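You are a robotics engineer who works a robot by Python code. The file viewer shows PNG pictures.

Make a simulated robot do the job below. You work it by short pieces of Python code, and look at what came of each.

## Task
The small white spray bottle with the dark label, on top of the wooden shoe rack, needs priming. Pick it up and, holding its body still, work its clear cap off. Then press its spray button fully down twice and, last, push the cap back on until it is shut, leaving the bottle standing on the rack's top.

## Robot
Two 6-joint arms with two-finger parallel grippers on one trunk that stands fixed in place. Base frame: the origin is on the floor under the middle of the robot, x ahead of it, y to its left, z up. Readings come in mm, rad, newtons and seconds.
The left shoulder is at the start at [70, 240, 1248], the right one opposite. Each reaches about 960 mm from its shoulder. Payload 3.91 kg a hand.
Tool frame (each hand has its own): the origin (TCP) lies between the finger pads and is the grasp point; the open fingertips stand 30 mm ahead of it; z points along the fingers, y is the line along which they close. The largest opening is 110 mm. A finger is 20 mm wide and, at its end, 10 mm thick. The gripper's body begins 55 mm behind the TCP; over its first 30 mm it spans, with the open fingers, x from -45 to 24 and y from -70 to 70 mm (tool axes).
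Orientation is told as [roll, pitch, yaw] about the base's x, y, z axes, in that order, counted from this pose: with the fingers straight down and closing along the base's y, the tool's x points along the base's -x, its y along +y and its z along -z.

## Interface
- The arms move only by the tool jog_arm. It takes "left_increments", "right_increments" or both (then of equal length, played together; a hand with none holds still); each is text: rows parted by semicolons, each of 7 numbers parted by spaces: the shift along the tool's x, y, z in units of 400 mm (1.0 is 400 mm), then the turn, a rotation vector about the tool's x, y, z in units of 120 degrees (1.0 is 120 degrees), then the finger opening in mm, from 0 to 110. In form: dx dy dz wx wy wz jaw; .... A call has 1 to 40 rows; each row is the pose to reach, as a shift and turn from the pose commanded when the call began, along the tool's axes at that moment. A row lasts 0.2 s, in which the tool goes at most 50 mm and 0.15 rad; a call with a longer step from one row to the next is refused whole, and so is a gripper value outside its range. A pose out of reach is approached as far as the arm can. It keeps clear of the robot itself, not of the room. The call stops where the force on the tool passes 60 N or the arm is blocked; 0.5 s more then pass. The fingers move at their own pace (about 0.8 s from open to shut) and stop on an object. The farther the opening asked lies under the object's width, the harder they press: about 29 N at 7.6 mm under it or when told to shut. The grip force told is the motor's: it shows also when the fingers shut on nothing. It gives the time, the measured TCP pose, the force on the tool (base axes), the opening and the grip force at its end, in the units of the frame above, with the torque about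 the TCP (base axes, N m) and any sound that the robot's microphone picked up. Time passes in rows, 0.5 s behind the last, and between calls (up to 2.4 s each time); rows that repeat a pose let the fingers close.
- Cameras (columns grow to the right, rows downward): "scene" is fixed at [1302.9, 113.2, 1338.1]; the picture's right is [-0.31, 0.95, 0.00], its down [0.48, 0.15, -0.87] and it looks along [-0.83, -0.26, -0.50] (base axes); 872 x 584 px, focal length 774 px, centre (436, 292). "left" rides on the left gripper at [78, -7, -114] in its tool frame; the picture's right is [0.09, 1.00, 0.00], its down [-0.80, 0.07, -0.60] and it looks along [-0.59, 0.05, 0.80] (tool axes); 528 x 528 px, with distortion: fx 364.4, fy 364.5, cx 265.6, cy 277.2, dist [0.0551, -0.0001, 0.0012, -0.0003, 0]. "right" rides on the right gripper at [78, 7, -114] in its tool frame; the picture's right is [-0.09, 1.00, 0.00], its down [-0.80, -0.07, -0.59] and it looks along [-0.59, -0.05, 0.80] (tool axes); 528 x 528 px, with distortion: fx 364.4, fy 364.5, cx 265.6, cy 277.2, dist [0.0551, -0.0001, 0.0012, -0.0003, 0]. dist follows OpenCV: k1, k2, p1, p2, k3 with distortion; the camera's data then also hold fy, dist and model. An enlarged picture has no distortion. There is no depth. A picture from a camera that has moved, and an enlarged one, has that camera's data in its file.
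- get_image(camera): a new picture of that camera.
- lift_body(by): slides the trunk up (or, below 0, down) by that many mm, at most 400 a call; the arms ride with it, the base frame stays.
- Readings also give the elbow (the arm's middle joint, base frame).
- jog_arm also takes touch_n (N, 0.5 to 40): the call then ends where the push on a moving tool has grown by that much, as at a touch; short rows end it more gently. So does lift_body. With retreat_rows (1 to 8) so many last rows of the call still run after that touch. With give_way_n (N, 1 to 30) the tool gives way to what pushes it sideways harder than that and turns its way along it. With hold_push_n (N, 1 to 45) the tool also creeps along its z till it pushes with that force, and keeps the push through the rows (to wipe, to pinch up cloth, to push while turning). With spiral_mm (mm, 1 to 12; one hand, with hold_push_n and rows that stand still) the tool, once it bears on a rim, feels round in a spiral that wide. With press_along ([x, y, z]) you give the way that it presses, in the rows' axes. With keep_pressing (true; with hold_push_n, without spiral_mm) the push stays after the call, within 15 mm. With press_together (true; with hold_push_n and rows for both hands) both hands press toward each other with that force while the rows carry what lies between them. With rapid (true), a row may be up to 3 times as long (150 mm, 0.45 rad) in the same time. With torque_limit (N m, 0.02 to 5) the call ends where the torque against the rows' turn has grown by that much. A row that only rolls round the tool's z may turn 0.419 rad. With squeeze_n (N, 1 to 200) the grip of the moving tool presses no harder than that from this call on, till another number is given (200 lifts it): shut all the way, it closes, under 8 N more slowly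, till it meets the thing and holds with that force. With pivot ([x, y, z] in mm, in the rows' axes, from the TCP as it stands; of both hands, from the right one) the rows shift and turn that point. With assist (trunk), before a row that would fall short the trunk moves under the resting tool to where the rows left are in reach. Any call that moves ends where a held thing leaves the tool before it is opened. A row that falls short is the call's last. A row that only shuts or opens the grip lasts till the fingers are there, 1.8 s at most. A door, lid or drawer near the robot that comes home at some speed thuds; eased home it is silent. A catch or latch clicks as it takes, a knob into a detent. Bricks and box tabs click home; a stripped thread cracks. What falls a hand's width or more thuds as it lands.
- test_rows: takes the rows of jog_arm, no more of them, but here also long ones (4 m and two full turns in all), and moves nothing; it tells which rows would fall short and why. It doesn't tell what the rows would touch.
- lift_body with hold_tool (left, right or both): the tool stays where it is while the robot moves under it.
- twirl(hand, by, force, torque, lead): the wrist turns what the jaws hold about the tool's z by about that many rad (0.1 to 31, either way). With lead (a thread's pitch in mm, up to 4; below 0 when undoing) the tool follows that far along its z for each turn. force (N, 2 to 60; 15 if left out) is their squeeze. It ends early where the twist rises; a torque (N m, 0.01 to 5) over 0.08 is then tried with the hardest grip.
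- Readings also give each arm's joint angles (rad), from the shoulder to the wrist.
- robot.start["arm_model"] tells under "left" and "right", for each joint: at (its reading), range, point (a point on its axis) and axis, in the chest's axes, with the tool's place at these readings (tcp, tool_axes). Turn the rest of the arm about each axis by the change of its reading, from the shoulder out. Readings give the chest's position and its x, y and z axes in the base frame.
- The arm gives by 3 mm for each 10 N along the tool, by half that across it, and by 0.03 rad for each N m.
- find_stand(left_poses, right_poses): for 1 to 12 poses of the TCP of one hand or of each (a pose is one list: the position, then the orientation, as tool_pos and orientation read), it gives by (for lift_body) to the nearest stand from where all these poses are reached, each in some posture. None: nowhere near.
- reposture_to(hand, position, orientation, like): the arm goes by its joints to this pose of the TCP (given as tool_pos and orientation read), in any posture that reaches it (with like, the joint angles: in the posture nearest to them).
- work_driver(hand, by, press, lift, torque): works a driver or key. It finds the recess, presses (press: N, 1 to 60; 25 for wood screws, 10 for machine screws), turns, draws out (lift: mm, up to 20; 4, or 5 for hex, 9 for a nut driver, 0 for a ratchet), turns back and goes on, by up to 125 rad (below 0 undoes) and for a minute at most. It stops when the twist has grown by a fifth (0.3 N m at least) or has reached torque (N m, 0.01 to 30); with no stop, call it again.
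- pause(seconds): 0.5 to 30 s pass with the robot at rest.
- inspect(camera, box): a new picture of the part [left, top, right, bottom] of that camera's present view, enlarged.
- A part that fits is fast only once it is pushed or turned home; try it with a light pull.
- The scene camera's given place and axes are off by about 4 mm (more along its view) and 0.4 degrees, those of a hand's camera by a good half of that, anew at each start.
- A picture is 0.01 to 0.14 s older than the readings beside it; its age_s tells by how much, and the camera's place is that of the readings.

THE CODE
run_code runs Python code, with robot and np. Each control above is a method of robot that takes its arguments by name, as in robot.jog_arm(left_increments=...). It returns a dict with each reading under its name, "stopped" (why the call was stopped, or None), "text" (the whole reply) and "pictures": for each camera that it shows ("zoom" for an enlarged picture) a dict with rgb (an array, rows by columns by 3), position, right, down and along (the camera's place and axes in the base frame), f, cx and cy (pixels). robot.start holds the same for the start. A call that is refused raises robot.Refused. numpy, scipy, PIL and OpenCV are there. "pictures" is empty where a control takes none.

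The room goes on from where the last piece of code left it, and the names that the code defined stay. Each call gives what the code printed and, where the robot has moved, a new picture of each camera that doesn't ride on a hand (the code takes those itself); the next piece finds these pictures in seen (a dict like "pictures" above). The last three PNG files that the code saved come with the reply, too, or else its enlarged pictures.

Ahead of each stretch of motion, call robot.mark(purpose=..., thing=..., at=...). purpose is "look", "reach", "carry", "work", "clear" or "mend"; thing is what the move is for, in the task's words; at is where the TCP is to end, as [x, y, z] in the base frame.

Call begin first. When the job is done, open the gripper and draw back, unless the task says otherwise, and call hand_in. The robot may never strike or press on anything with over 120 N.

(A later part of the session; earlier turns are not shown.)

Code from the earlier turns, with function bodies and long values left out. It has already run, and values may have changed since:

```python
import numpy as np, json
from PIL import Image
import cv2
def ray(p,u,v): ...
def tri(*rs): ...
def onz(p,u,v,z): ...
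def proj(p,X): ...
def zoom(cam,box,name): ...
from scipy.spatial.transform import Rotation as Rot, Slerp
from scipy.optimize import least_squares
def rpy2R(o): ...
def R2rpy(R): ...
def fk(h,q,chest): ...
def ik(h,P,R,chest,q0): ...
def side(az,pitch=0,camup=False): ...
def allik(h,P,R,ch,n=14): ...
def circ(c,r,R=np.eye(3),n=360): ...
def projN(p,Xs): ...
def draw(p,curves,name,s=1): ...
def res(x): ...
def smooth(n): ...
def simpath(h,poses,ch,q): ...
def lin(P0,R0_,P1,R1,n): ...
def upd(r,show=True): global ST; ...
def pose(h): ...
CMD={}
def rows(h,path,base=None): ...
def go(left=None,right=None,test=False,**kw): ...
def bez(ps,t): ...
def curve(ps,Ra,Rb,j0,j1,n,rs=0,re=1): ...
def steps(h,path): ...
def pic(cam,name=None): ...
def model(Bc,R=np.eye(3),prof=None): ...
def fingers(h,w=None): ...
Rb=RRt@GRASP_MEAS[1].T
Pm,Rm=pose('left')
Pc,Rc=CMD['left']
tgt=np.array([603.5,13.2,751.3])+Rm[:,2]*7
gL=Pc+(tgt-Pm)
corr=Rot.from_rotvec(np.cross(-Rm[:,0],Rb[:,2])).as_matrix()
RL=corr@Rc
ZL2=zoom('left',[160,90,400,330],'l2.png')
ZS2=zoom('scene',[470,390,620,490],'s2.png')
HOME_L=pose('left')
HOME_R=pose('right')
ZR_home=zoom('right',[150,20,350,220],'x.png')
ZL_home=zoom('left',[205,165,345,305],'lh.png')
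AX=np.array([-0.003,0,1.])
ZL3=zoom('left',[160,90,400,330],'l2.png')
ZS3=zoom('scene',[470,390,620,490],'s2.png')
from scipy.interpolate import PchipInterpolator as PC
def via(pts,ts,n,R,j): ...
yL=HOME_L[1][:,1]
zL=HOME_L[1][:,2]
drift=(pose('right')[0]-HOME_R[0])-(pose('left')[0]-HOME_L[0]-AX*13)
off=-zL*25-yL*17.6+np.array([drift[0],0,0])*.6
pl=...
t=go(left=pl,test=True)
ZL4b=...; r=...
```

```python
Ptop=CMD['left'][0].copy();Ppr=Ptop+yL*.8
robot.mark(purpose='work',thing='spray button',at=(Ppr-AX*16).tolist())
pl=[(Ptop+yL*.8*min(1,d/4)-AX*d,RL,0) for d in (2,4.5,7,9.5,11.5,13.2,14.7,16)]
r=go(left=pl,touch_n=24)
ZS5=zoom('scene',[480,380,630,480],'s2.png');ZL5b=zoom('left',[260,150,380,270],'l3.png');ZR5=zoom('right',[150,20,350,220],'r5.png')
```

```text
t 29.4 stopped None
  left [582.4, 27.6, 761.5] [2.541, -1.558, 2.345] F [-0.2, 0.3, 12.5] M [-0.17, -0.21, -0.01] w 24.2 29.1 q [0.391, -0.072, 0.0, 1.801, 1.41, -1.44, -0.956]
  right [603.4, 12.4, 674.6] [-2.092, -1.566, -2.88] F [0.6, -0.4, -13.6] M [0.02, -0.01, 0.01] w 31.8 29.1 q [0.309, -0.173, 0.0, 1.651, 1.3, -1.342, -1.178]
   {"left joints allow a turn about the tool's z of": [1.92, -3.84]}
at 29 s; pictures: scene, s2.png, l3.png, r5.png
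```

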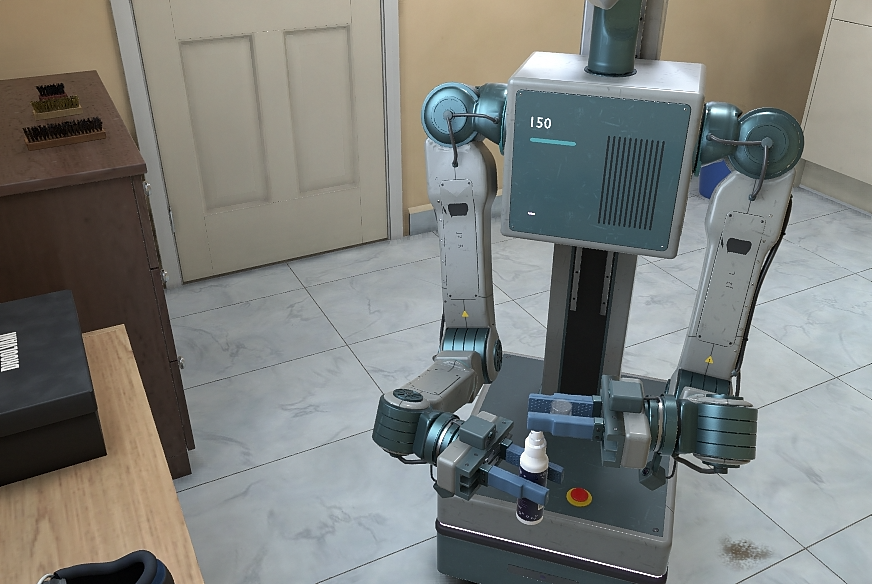

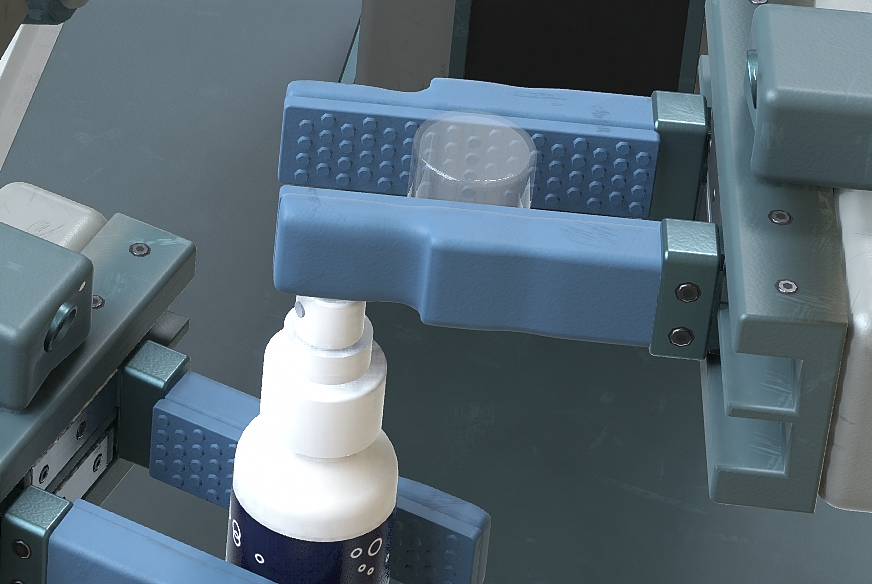

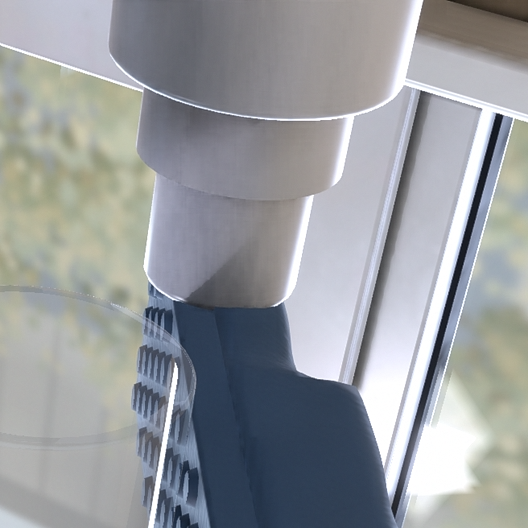

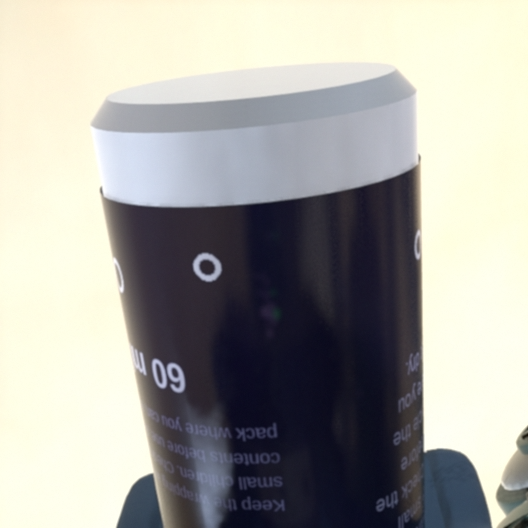

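```python
box=[512,415,572,455]
A5=zoom('scene',box,'x.png')
robot.mark(purpose='work',thing='spray button',at=(Ppr-AX*19.5).tolist())
pl=[(Ppr-AX*d,RL,0) for d in (17.3,18.5,19.5)]
r=go(left=pl)
A6=zoom('scene',box,'x.png');ZL6b=zoom('left',[260,150,380,270],'x.png');ZR6=zoom('right',[150,20,350,220],'x.png')
Image.fromarray(np.hstack([A5['rgb'][:,150:600],A6['rgb'][:,150:600]])).save('cmpS.png')
Image.fromarray(np.hstack([ZL5b['rgb'],ZL6b['rgb']])).save('cmpL.png')
Image.fromarray(np.hstack([ZR_home['rgb'],ZR6['rgb']])).save('cmpR.png')
```

```text
t 30.1 stopped None
  left [584.3, 28.3, 761.3] [2.554, -1.552, 2.333] F [0.0, 0.2, 17.5] M [-0.28, -0.28, -0.03] w 24.2 29.0 q [0.389, -0.07, 0.0, 1.798, 1.415, -1.436, -0.965]
  right [603.3, 12.5, 675.9] [-0.844, -1.571, 2.154] F [0.6, 0.0, -17.8] M [0.02, 0.0, 0.03] w 31.8 28.9 q [0.309, -0.173, 0.0, 1.649, 1.299, -1.342, -1.178]
   {"left joints allow a turn about the tool's z of": [1.92, -3.84]}
at 30 s; pictures: scene, cmpS.png, cmpL.png, cmpR.png
```

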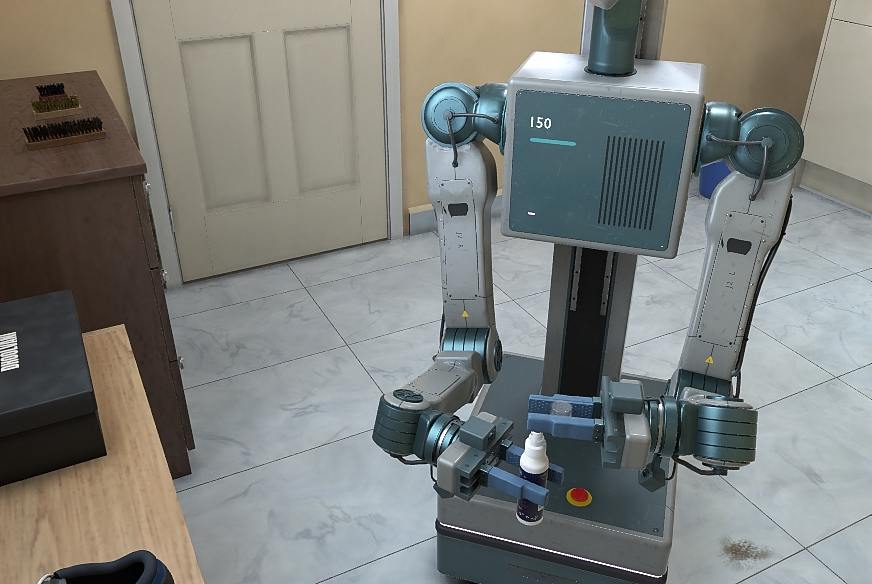

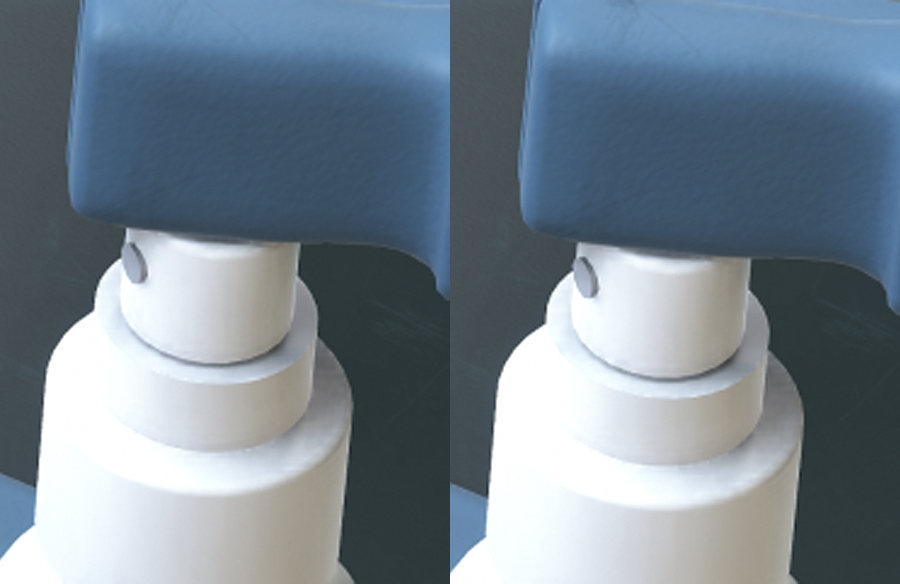

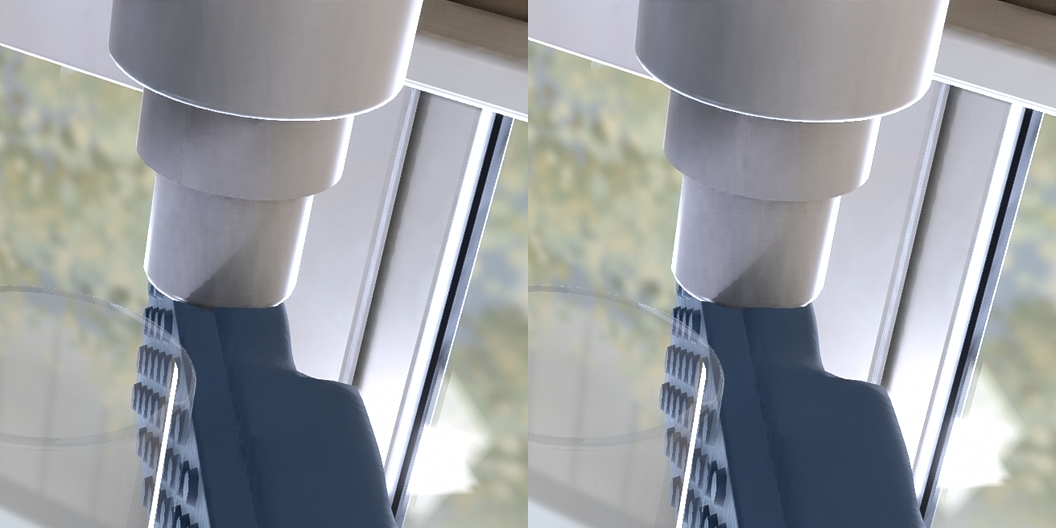

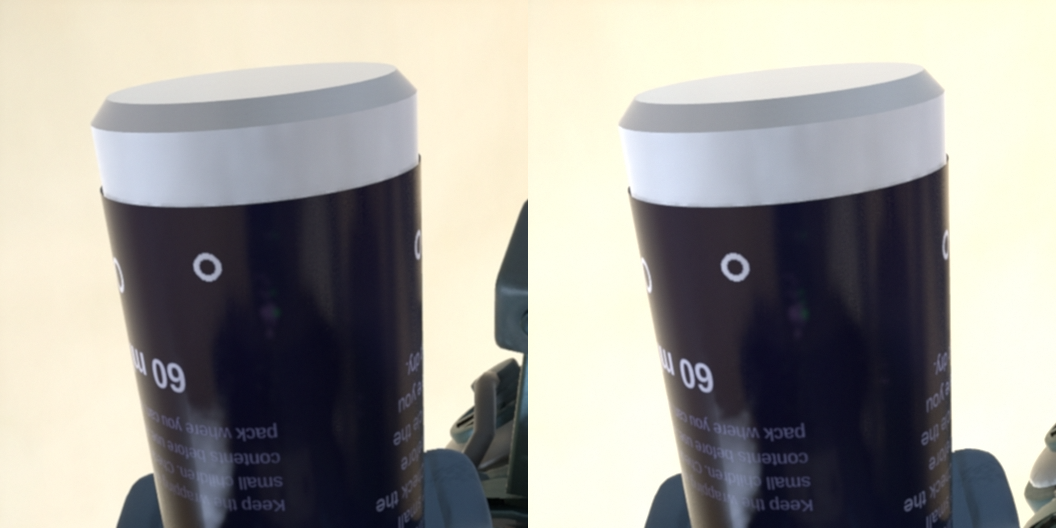

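```python
robot.mark(purpose='work',thing='spray button',at=(Ppr-AX*2).tolist())
pl=curve([Ppr-AX*19.5,Ppr-AX*2],RL,RL,0,0,4)
r=go(left=pl)
A7=zoom('scene',box,'a7.png');ZL7b=zoom('left',[260,130,380,250],'l7.png')
Image.fromarray(np.hstack([ZL4b['rgb'],ZL7b['rgb']])).save('l7.png')
```

```text
t 31.3 stopped None
  left [583.8, 28.5, 771.5] [3.101, -1.568, 1.785] F [-0.2, 0.0, 0.6] M [-0.02, -0.02, 0.01] w 24.2 28.8 q [0.405, -0.072, 0.0, 1.815, 1.4, -1.449, -0.92]
  right [604.8, 13.9, 679.4] [-2.068, -1.564, -2.906] F [-0.5, 0.0, -1.1] M [0.03, -0.02, 0.0] w 31.8 28.5 q [0.311, -0.175, 0.0, 1.656, 1.299, -1.342, -1.175]
   {"left joints allow a turn about the tool's z of": [2.094, -3.84]}
at 31 s; pictures: scene, a7.png, l7.png
```

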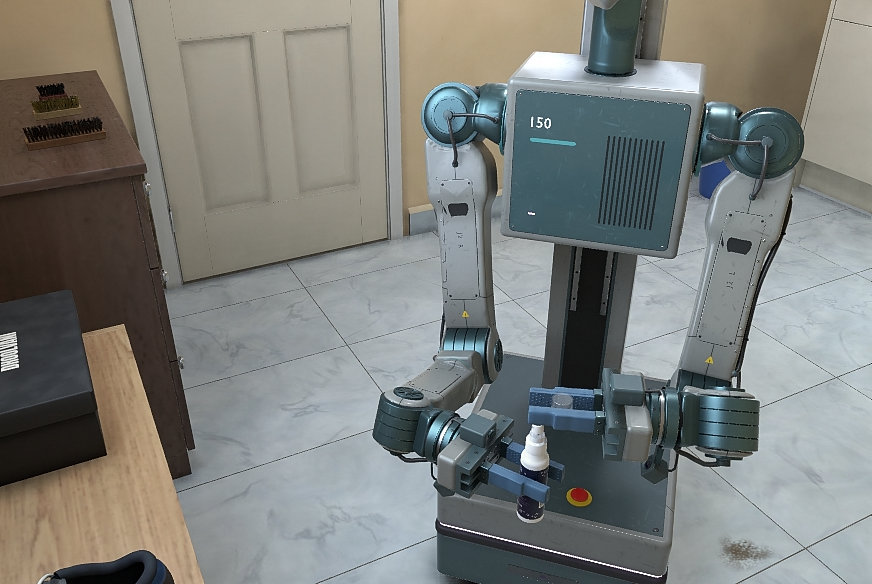

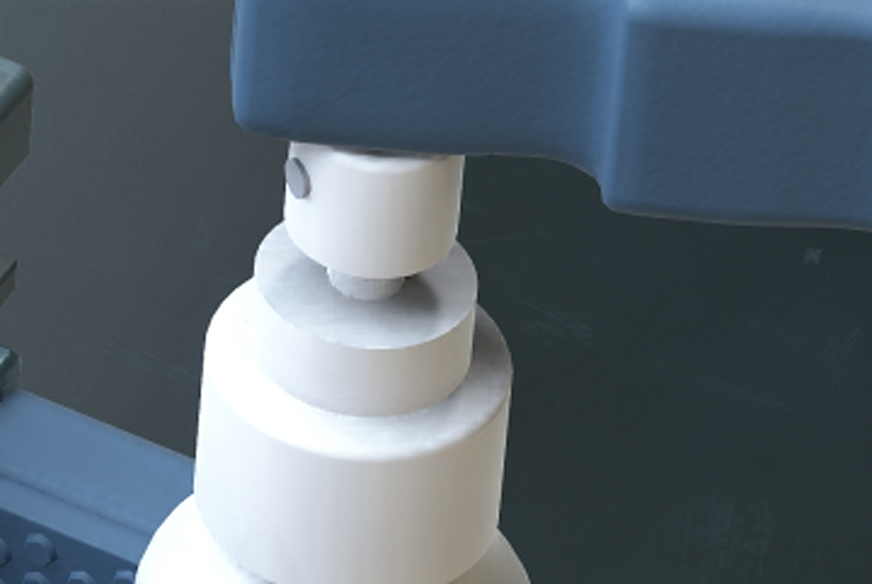

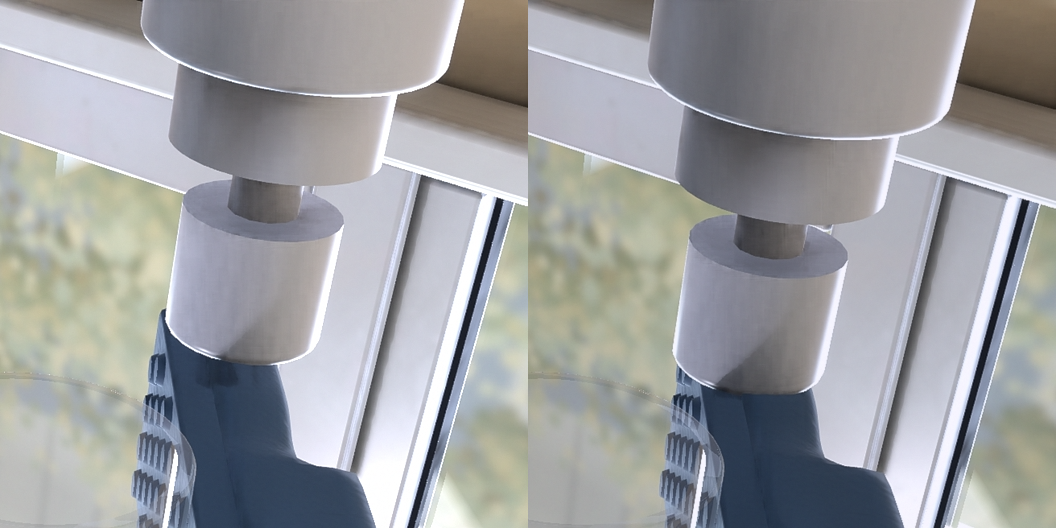

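```python
robot.mark(purpose='work',thing='spray button',at=(Ppr-AX*19.5).tolist())
pl=[(Ppr-AX*d,RL,0) for d in (4,7.5,11.5,15.2,18,19.5)]
r=go(left=pl,touch_n=28)
A8=zoom('scene',box,'x.png');ZL8b=zoom('left',[260,150,380,270],'x.png')
Image.fromarray(np.hstack([A6['rgb'][:,150:600],A8['rgb'][:,150:600]])).save('cmpS.png')
Image.fromarray(np.hstack([ZL6b['rgb'],ZL8b['rgb']])).save('cmpL.png')
```

```text
t 32.9 stopped None
  left [583.2, 28.7, 760.3] [2.535, -1.551, 2.351] F [-2.4, 1.0, 18.0] M [-0.27, -0.29, -0.02] w 24.2 28.7 q [0.387, -0.07, 0.0, 1.799, 1.415, -1.436, -0.965]
  right [604.0, 12.5, 674.5] [1.047, -1.569, 0.261] F [2.4, -1.7, -18.6] M [0.03, 0.09, 0.03] w 31.8 29.3 q [0.307, -0.173, 0.0, 1.649, 1.299, -1.342, -1.176]
   {"left joints allow a turn about the tool's z of": [1.92, -3.84]}
at 33 s; pictures: scene, x.png, cmpS.png, cmpL.png
```

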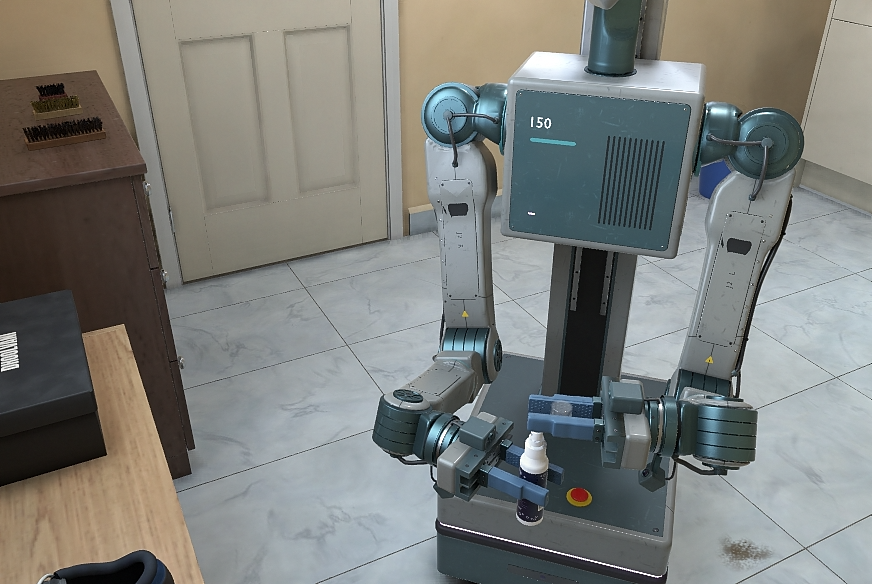

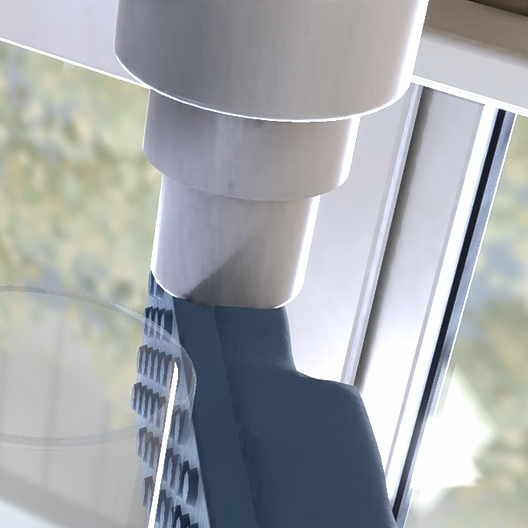

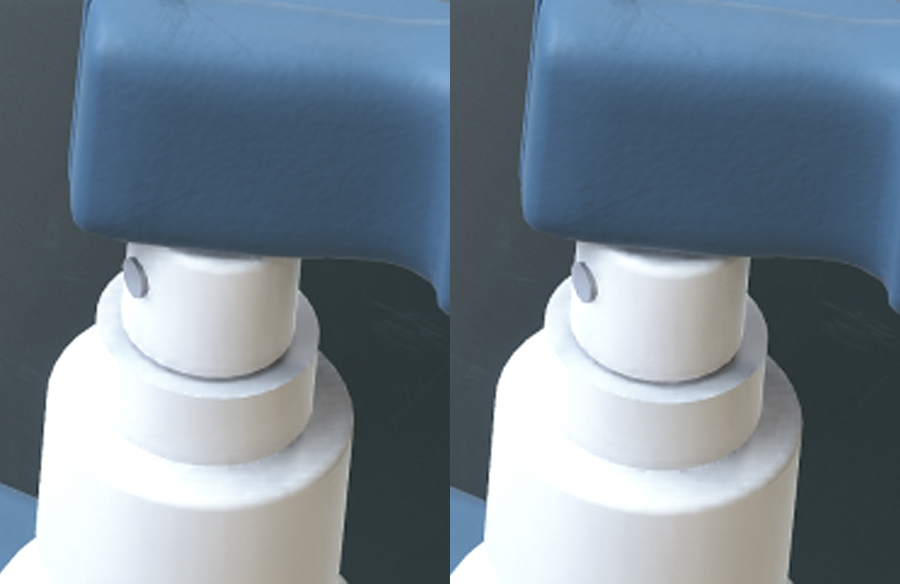

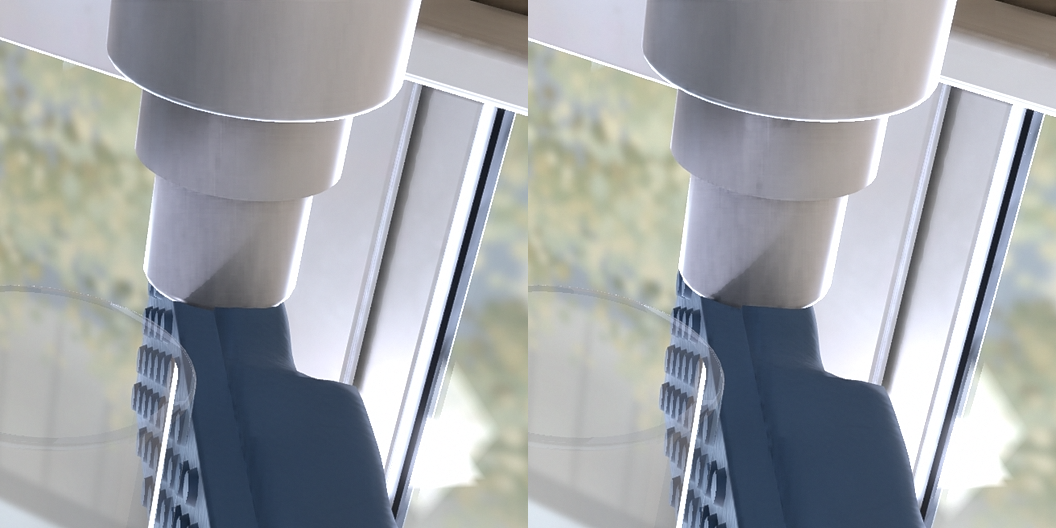

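```python
Pnow=CMD['left'][0];off2=off+yL*.8
pl=via([Pnow,gL+AX*21+off2,gL+AX*30+off2*.85,gL+AX*33+off2*.45,gL+AX*31+off2*.06,gL+AX*25,gL+AX*13],[0,.24,.38,.55,.73,.84,1],15,RL,0)
print(np.array([p[0]-gL for p in pl]))
robot.mark(purpose='carry',thing='clear cap',at=(gL+AX*13).tolist())
r=go(left=pl)
ZL9=zoom('left',[160,90,400,330],'x.png');ZS9=zoom('scene',[470,390,620,490],'x.png');ZR9=zoom('right',[150,20,350,220],'x.png')
Image.fromarray(np.hstack([ZS3['rgb'][:,150:650],ZS9['rgb'][:,150:650]])).save('cmpS.png')
Image.fromarray(np.hstack([ZL3['rgb'],ZL9['rgb']])).save('cmpL.png')
Image.fromarray(np.hstack([ZR_home['rgb'],ZR9['rgb']])).save('cmpR.png')
```

```text
[[-22.069  21.638   2.61 ]
 [-22.089  21.638   5.804]
 [-22.108  21.638  10.512]
 [-22.118  21.638  16.184]
 [-22.023  21.543  22.364]
 [-19.75   19.294  28.827]
 [-15.653  15.26   31.758]
 [-10.028   9.741  32.976]
 [ -4.587   4.401  32.325]
 [ -1.219   1.106  30.727]
 [ -0.118   0.036  25.997]
 [ -0.054   0.     21.25 ]
 [ -0.042   0.     17.059]
 [ -0.039   0.     14.098]
 [ -0.039   0.     13.   ]]
t 36.1 stopped None
  left [604.8, 7.8, 766.4] [-2.247, -1.57, 0.849] F [0.4, -0.3, -0.2] M [0.02, -0.03, 0.01] w 24.2 29.1 q [0.443, -0.124, 0.0, 1.735, 1.351, -1.449, -0.963]
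  right [604.1, 12.8, 678.5] [-1.881, -1.568, -3.096] F [-0.3, 0.1, -0.9] M [0.0, -0.01, 0.02] w 31.8 29.2 q [0.311, -0.175, 0.0, 1.656, 1.297, -1.344, -1.173]
   {"left joints allow a turn about the tool's z of": [1.92, -3.84]}
at 36 s; pictures: scene, cmpS.png, cmpL.png, cmpR.png
```

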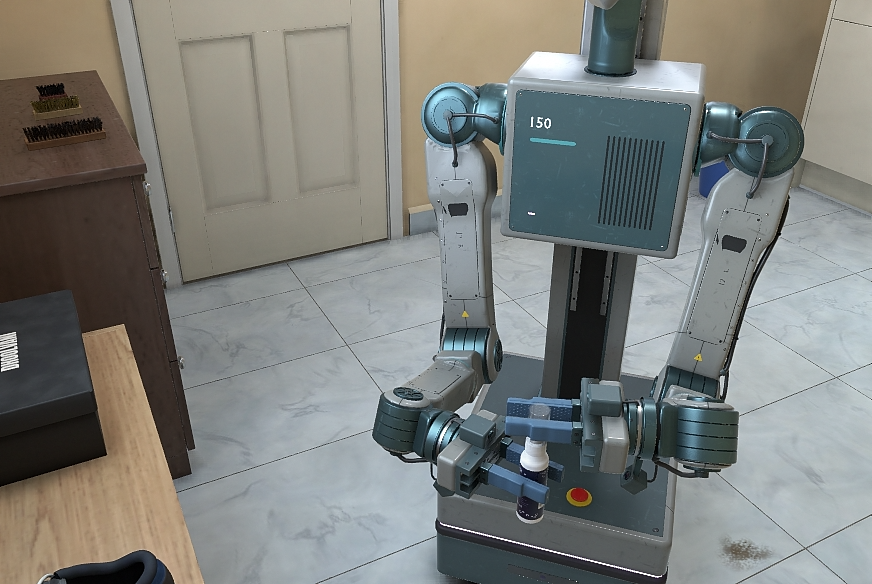

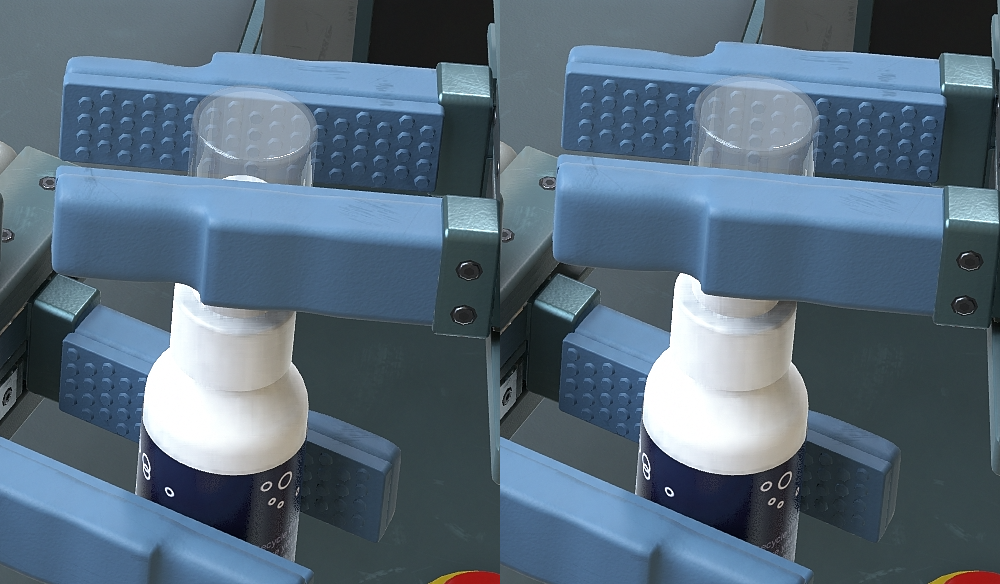

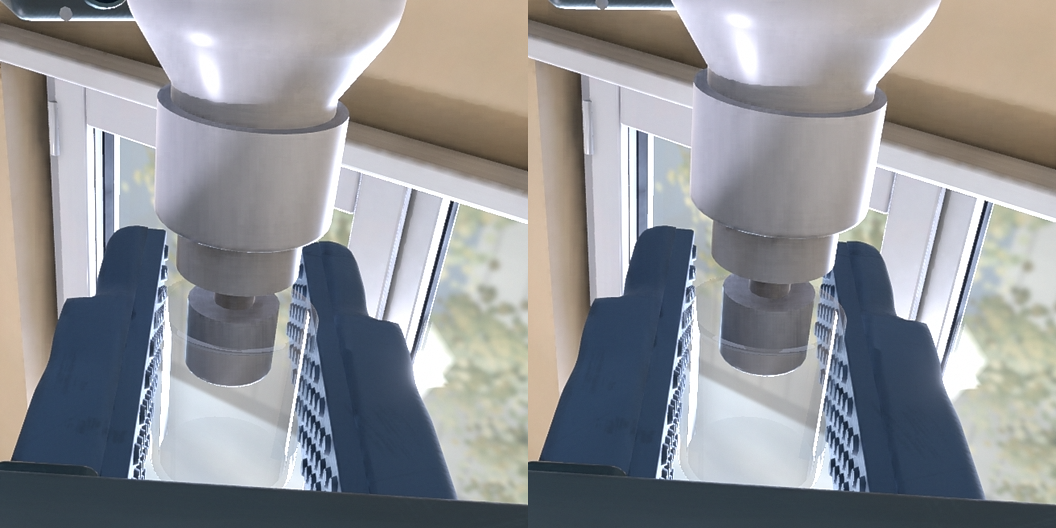

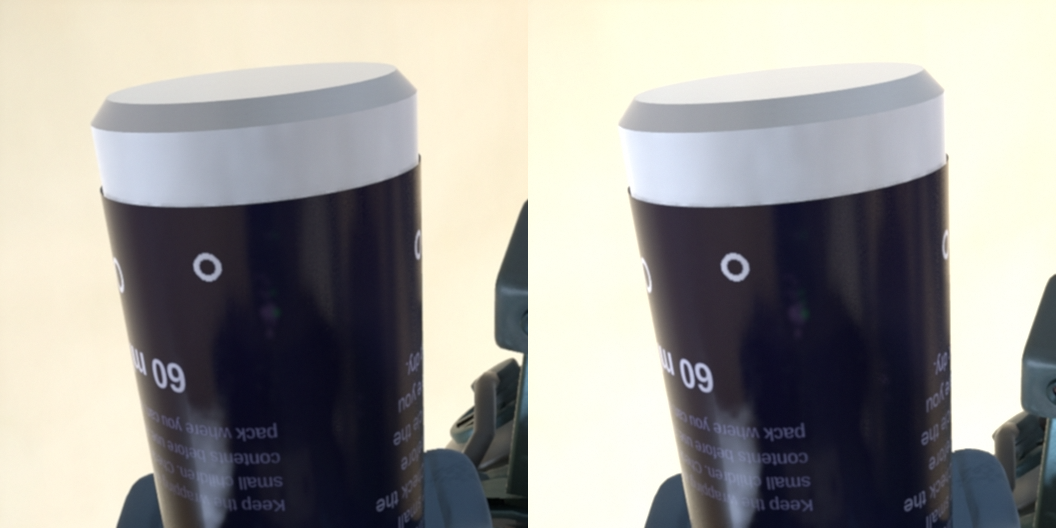

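```python
Pm,Rm=pose('left')
def tocam(p,P,R):
    q=dict(p);q['position']=R.T@(p['position']-P)
    for k in('right','down','along'): q[k]=R.T@p[k]
    return q
T9=tocam(ZL9,Pm,Rm)
def edge(img,row,c0,c1):
    g=cv2.GaussianBlur(img.astype(float),(0,0),.7)[row-1:row+2].mean(0)
    d=np.abs(np.diff(g,axis=0)).sum(1);i=c0+np.argmax(d[c0:c1]);a,b,c=d[i-1:i+2]
    return i+.5+.5*(a-c)/(a-2*b+c)
def ringfit(l,rr,near,rad):
    def f(c):
        uv=projN(T9,circ(c,rad,np.eye(3)[:,[1,2,0]]))
        return [uv[:,0].min()-l,uv[:,0].max()-rr,uv[:,1].max()-near]
    return least_squares(f,[30,0,-7],diff_step=None).x
print('home',ringfit(158.5,337,244.5,12.6),ringfit(185,266,458,6.9))
print('pop ',ringfit(157,349.5,134,12.6),ringfit(186.5,271,385,6.9))
print('now ',ringfit(165,359,120,12.6),ringfit(192.5,279,375,6.9))
def shift(a,b,bx):
    x0,y0,x1,y1=bx;res=cv2.matchTemplate(b,a[y0:y1,x0:x1],cv2.TM_CCOEFF_NORMED);_,m,_,(x,y)=cv2.minMaxLoc(res)
    sx=.5*(res[y,x-1]-res[y,x+1])/(res[y,x-1]-2*res[y,x]+res[y,x+1]);sy=.5*(res[y-1,x]-res[y+1,x])/(res[y-1,x]-2*res[y,x]+res[y+1,x])
    return np.array([x+sx-x0,y+sy-y0])
Cc=np.array([604,13,752.]);J=np.c_[[proj(ZS2,Cc+v)-proj(ZS2,Cc) for v in(AX,yL,zL)]].T;print(J)
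for nme,Z in(('pop',ZS3),('now',ZS9)):
    print(nme,shift(ZS2['rgb'],Z['rgb'],(225,125,570,300)),shift(ZS2['rgb'],Z['rgb'],(295,400,455,510)))
Image.fromarray(cv2.resize(np.hstack([ZL2['rgb'][170:490,140:380],ZL9['rgb'][70:390,140:380]]),None,fx=3,fy=3,interpolation=cv2.INTER_CUBIC)).save('cmp.png')
```

```text
home [34.297 -0.273 -4.483] [-5.87  -0.053 -5.064]
pop  [48.387 -0.976 -4.319] [ 6.955 -0.622 -2.684]
now  [50.077 -0.02  -4.192] [10.03   0.23  -4.328]
[[ 0.334 -0.096 -5.057]
 [-3.918  3.259 -0.441]]
pop [  8.067 -50.62 ] [-1.071  0.972]
now [  9.777 -60.783] [-1.146  0.931]
at 36 s; pictures: cmp.png
```

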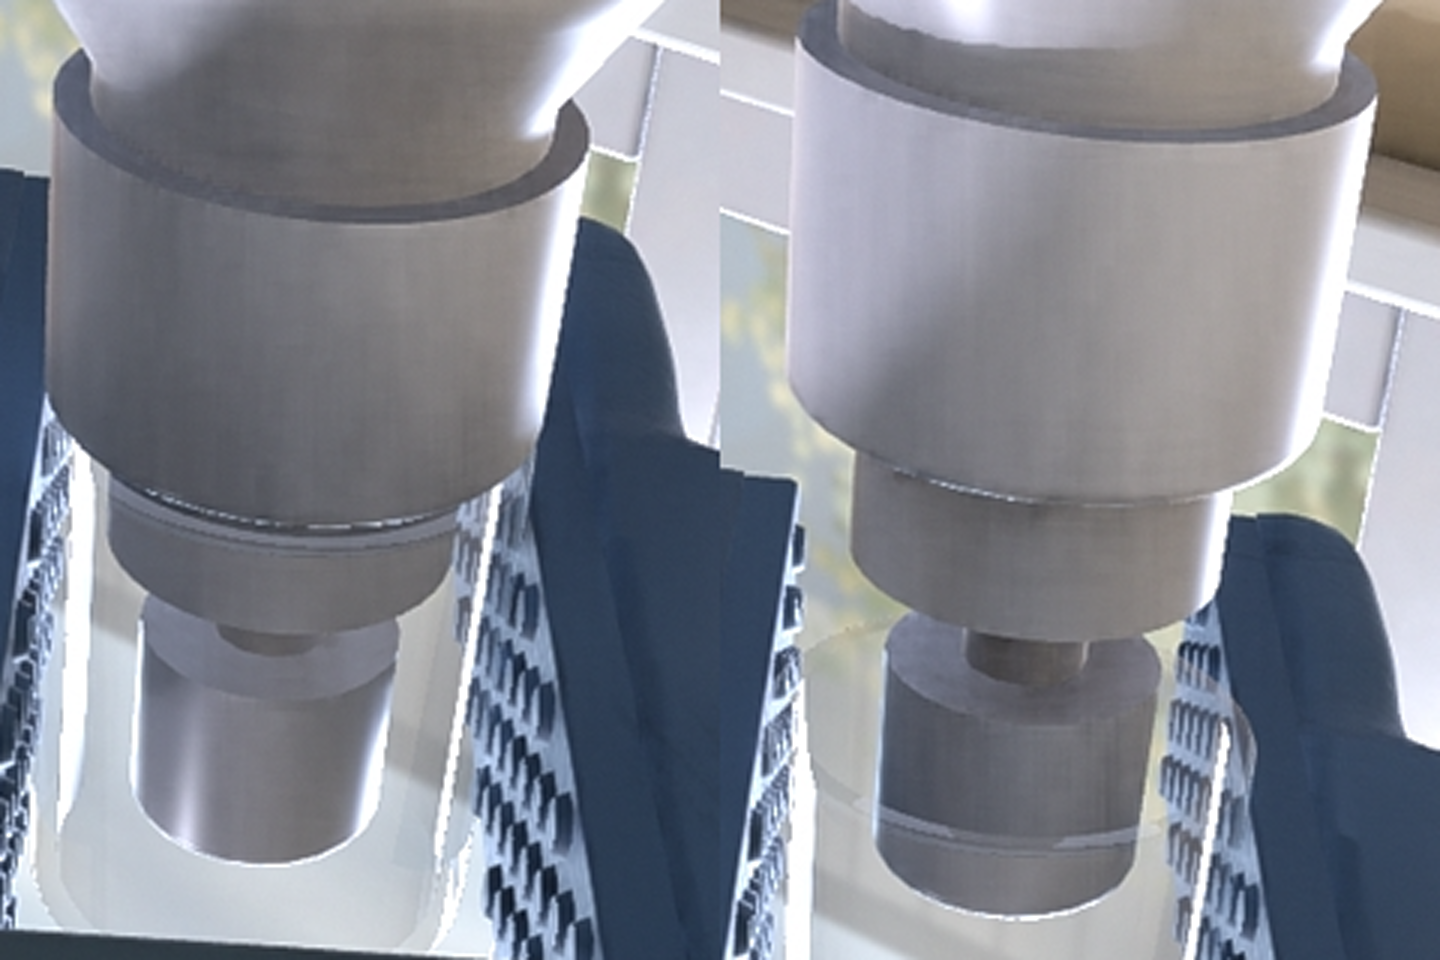

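```python
Pnow=CMD['left'][0].copy();lat=zL*.8+yL*.25
SEAT=Pnow+lat-AX*15.8
robot.mark(purpose='work',thing='clear cap',at=SEAT.tolist())
pl=[(Pnow+lat*min(1,d/5)-AX*d,RL,0) for d in (2,5,8,11,13.5,15.5,17.3,19,20.5,22,23.3)]
r=go(left=pl,touch_n=22)
print(r['text'][-60:])
ZL10=zoom('left',[205,165,345,305],'x.png');ZS10=zoom('scene',[470,390,620,490],'x.png')
Image.fromarray(np.hstack([ZS2['rgb'][:,150:650],ZS10['rgb'][:,150:650]])).save('cmpS.png')
Image.fromarray(np.hstack([ZL_home['rgb'],ZL10['rgb']])).save('cmpL.png')
```

```text
t 38.5 stopped None
  left [606.5, 6.9, 748.1] [-2.995, -1.566, 1.596] F [-3.9, 0.3, 14.1] M [0.11, 0.16, 0.01] w 24.2 29.4 q [0.422, -0.122, 0.0, 1.705, 1.36, -1.438, -1.014]
  right [604.7, 14.0, 675.2] [1.035, -1.566, 0.275] F [3.7, 0.9, -14.0] M [0.06, 0.18, -0.02] w 31.8 29.0 q [0.309, -0.173, 0.0, 1.649, 1.297, -1.342, -1.173]
   {"left joints allow a turn about the tool's z of": [1.92, -4.014], 'heard': 'snap'}
003], [0.0, 1.0, -0.0001], [0.003, 0.0001, 1.0]]
heard: snap
at 39 s; pictures: scene, x.png, cmpS.png, cmpL.png
```

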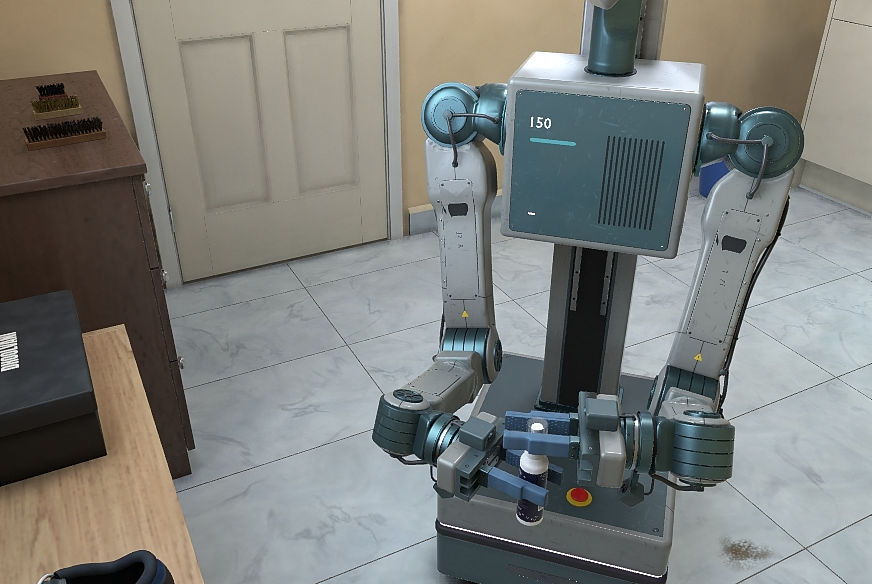

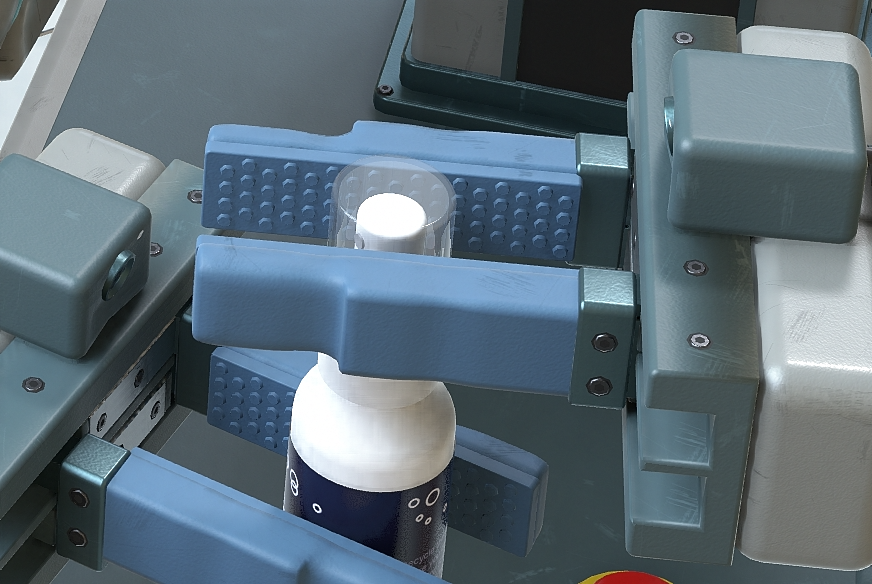

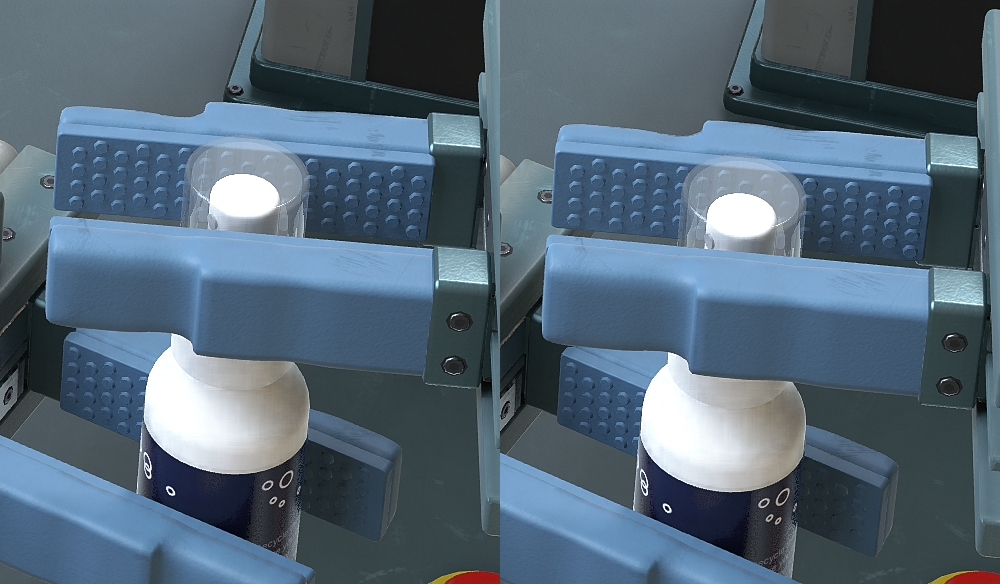

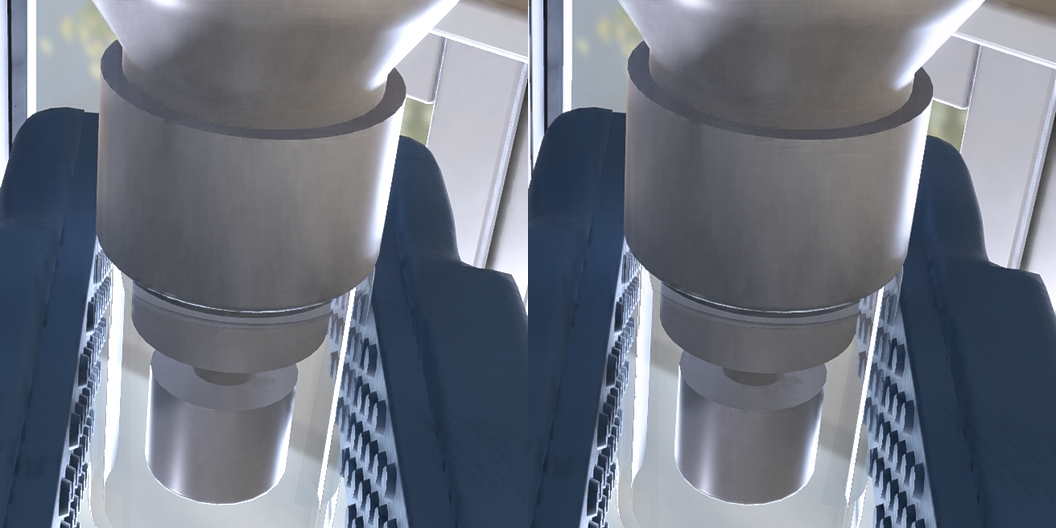

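```python
Pnow=CMD['left'][0].copy();PU=SEAT+AX*2.2-yL*.6
robot.mark(purpose='work',thing='clear cap',at=PU.tolist())
pl=curve([Pnow,PU],RL,RL,0,0,4)
r=go(left=pl)
ZL11=zoom('left',[205,165,345,305],'x.png')
Image.fromarray(np.hstack([ZL_home['rgb'],ZL11['rgb']])).save('x.png')
```

```text
t 39.6 stopped None
  left [606.2, 5.1, 752.3] [-2.289, -1.571, 0.892] F [0.0, 1.1, 0.3] M [0.04, 0.02, -0.01] w 24.2 28.8 q [0.426, -0.124, 0.0, 1.714, 1.354, -1.442, -1.0]
  right [603.3, 13.0, 679.4] [-2.685, -1.568, -2.289] F [0.9, -0.2, -2.4] M [0.05, 0.12, 0.0] w 31.8 29.7 q [0.311, -0.175, 0.0, 1.656, 1.299, -1.342, -1.169]
   {"left joints allow a turn about the tool's z of": [1.92, -4.014]}
at 40 s; pictures: scene, x.png
```

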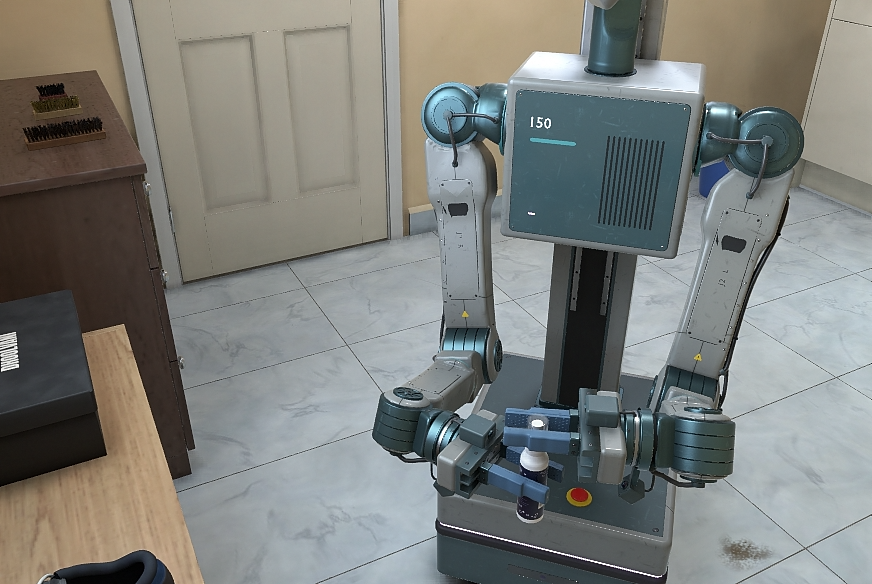

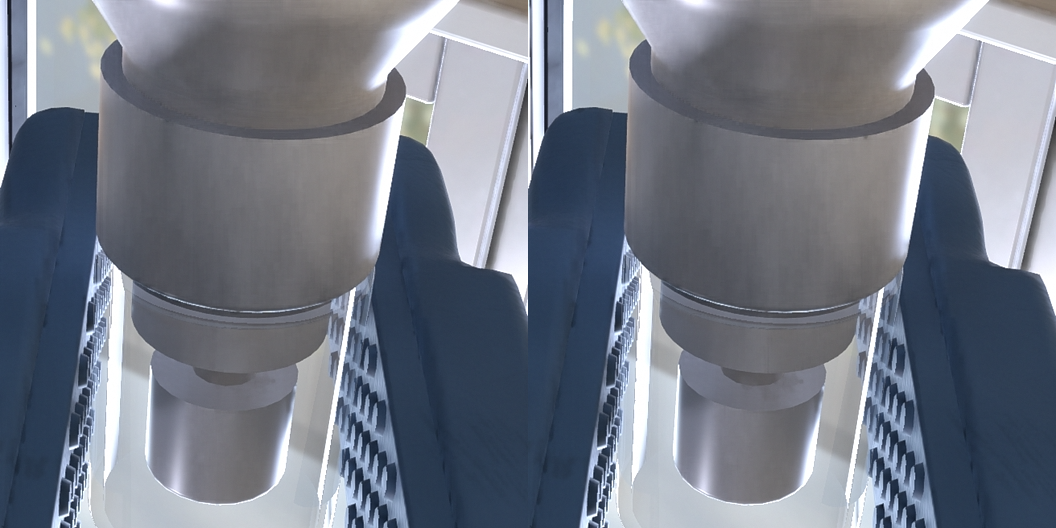

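```python
PU2=PU+AX*2.3
robot.mark(purpose='work',thing='clear cap',at=PU2.tolist())
r=go(left=[(PU+AX*1.2,RL,0),(PU2,RL,0)])
ZL11=zoom('left',[205,165,345,305],'x.png')
Image.fromarray(np.hstack([ZL_home['rgb'],ZL11['rgb']])).save('x.png')
```

```text
t 40.2 stopped None
  left [606.0, 5.1, 752.5] [-2.437, -1.57, 1.039] F [-0.3, 0.0, -2.8] M [-0.03, -0.06, -0.04] w 24.2 28.5 q [0.426, -0.124, 0.0, 1.714, 1.354, -1.442, -1.0]
  right [603.2, 13.0, 679.7] [-2.534, -1.568, -2.439] F [0.6, -0.1, 2.3] M [-0.01, 0.13, 0.0] w 31.8 29.0 q [0.311, -0.175, 0.0, 1.656, 1.299, -1.342, -1.169]
   {"left joints allow a turn about the tool's z of": [1.92, -4.014]}
at 40 s; pictures: scene, x.png
```

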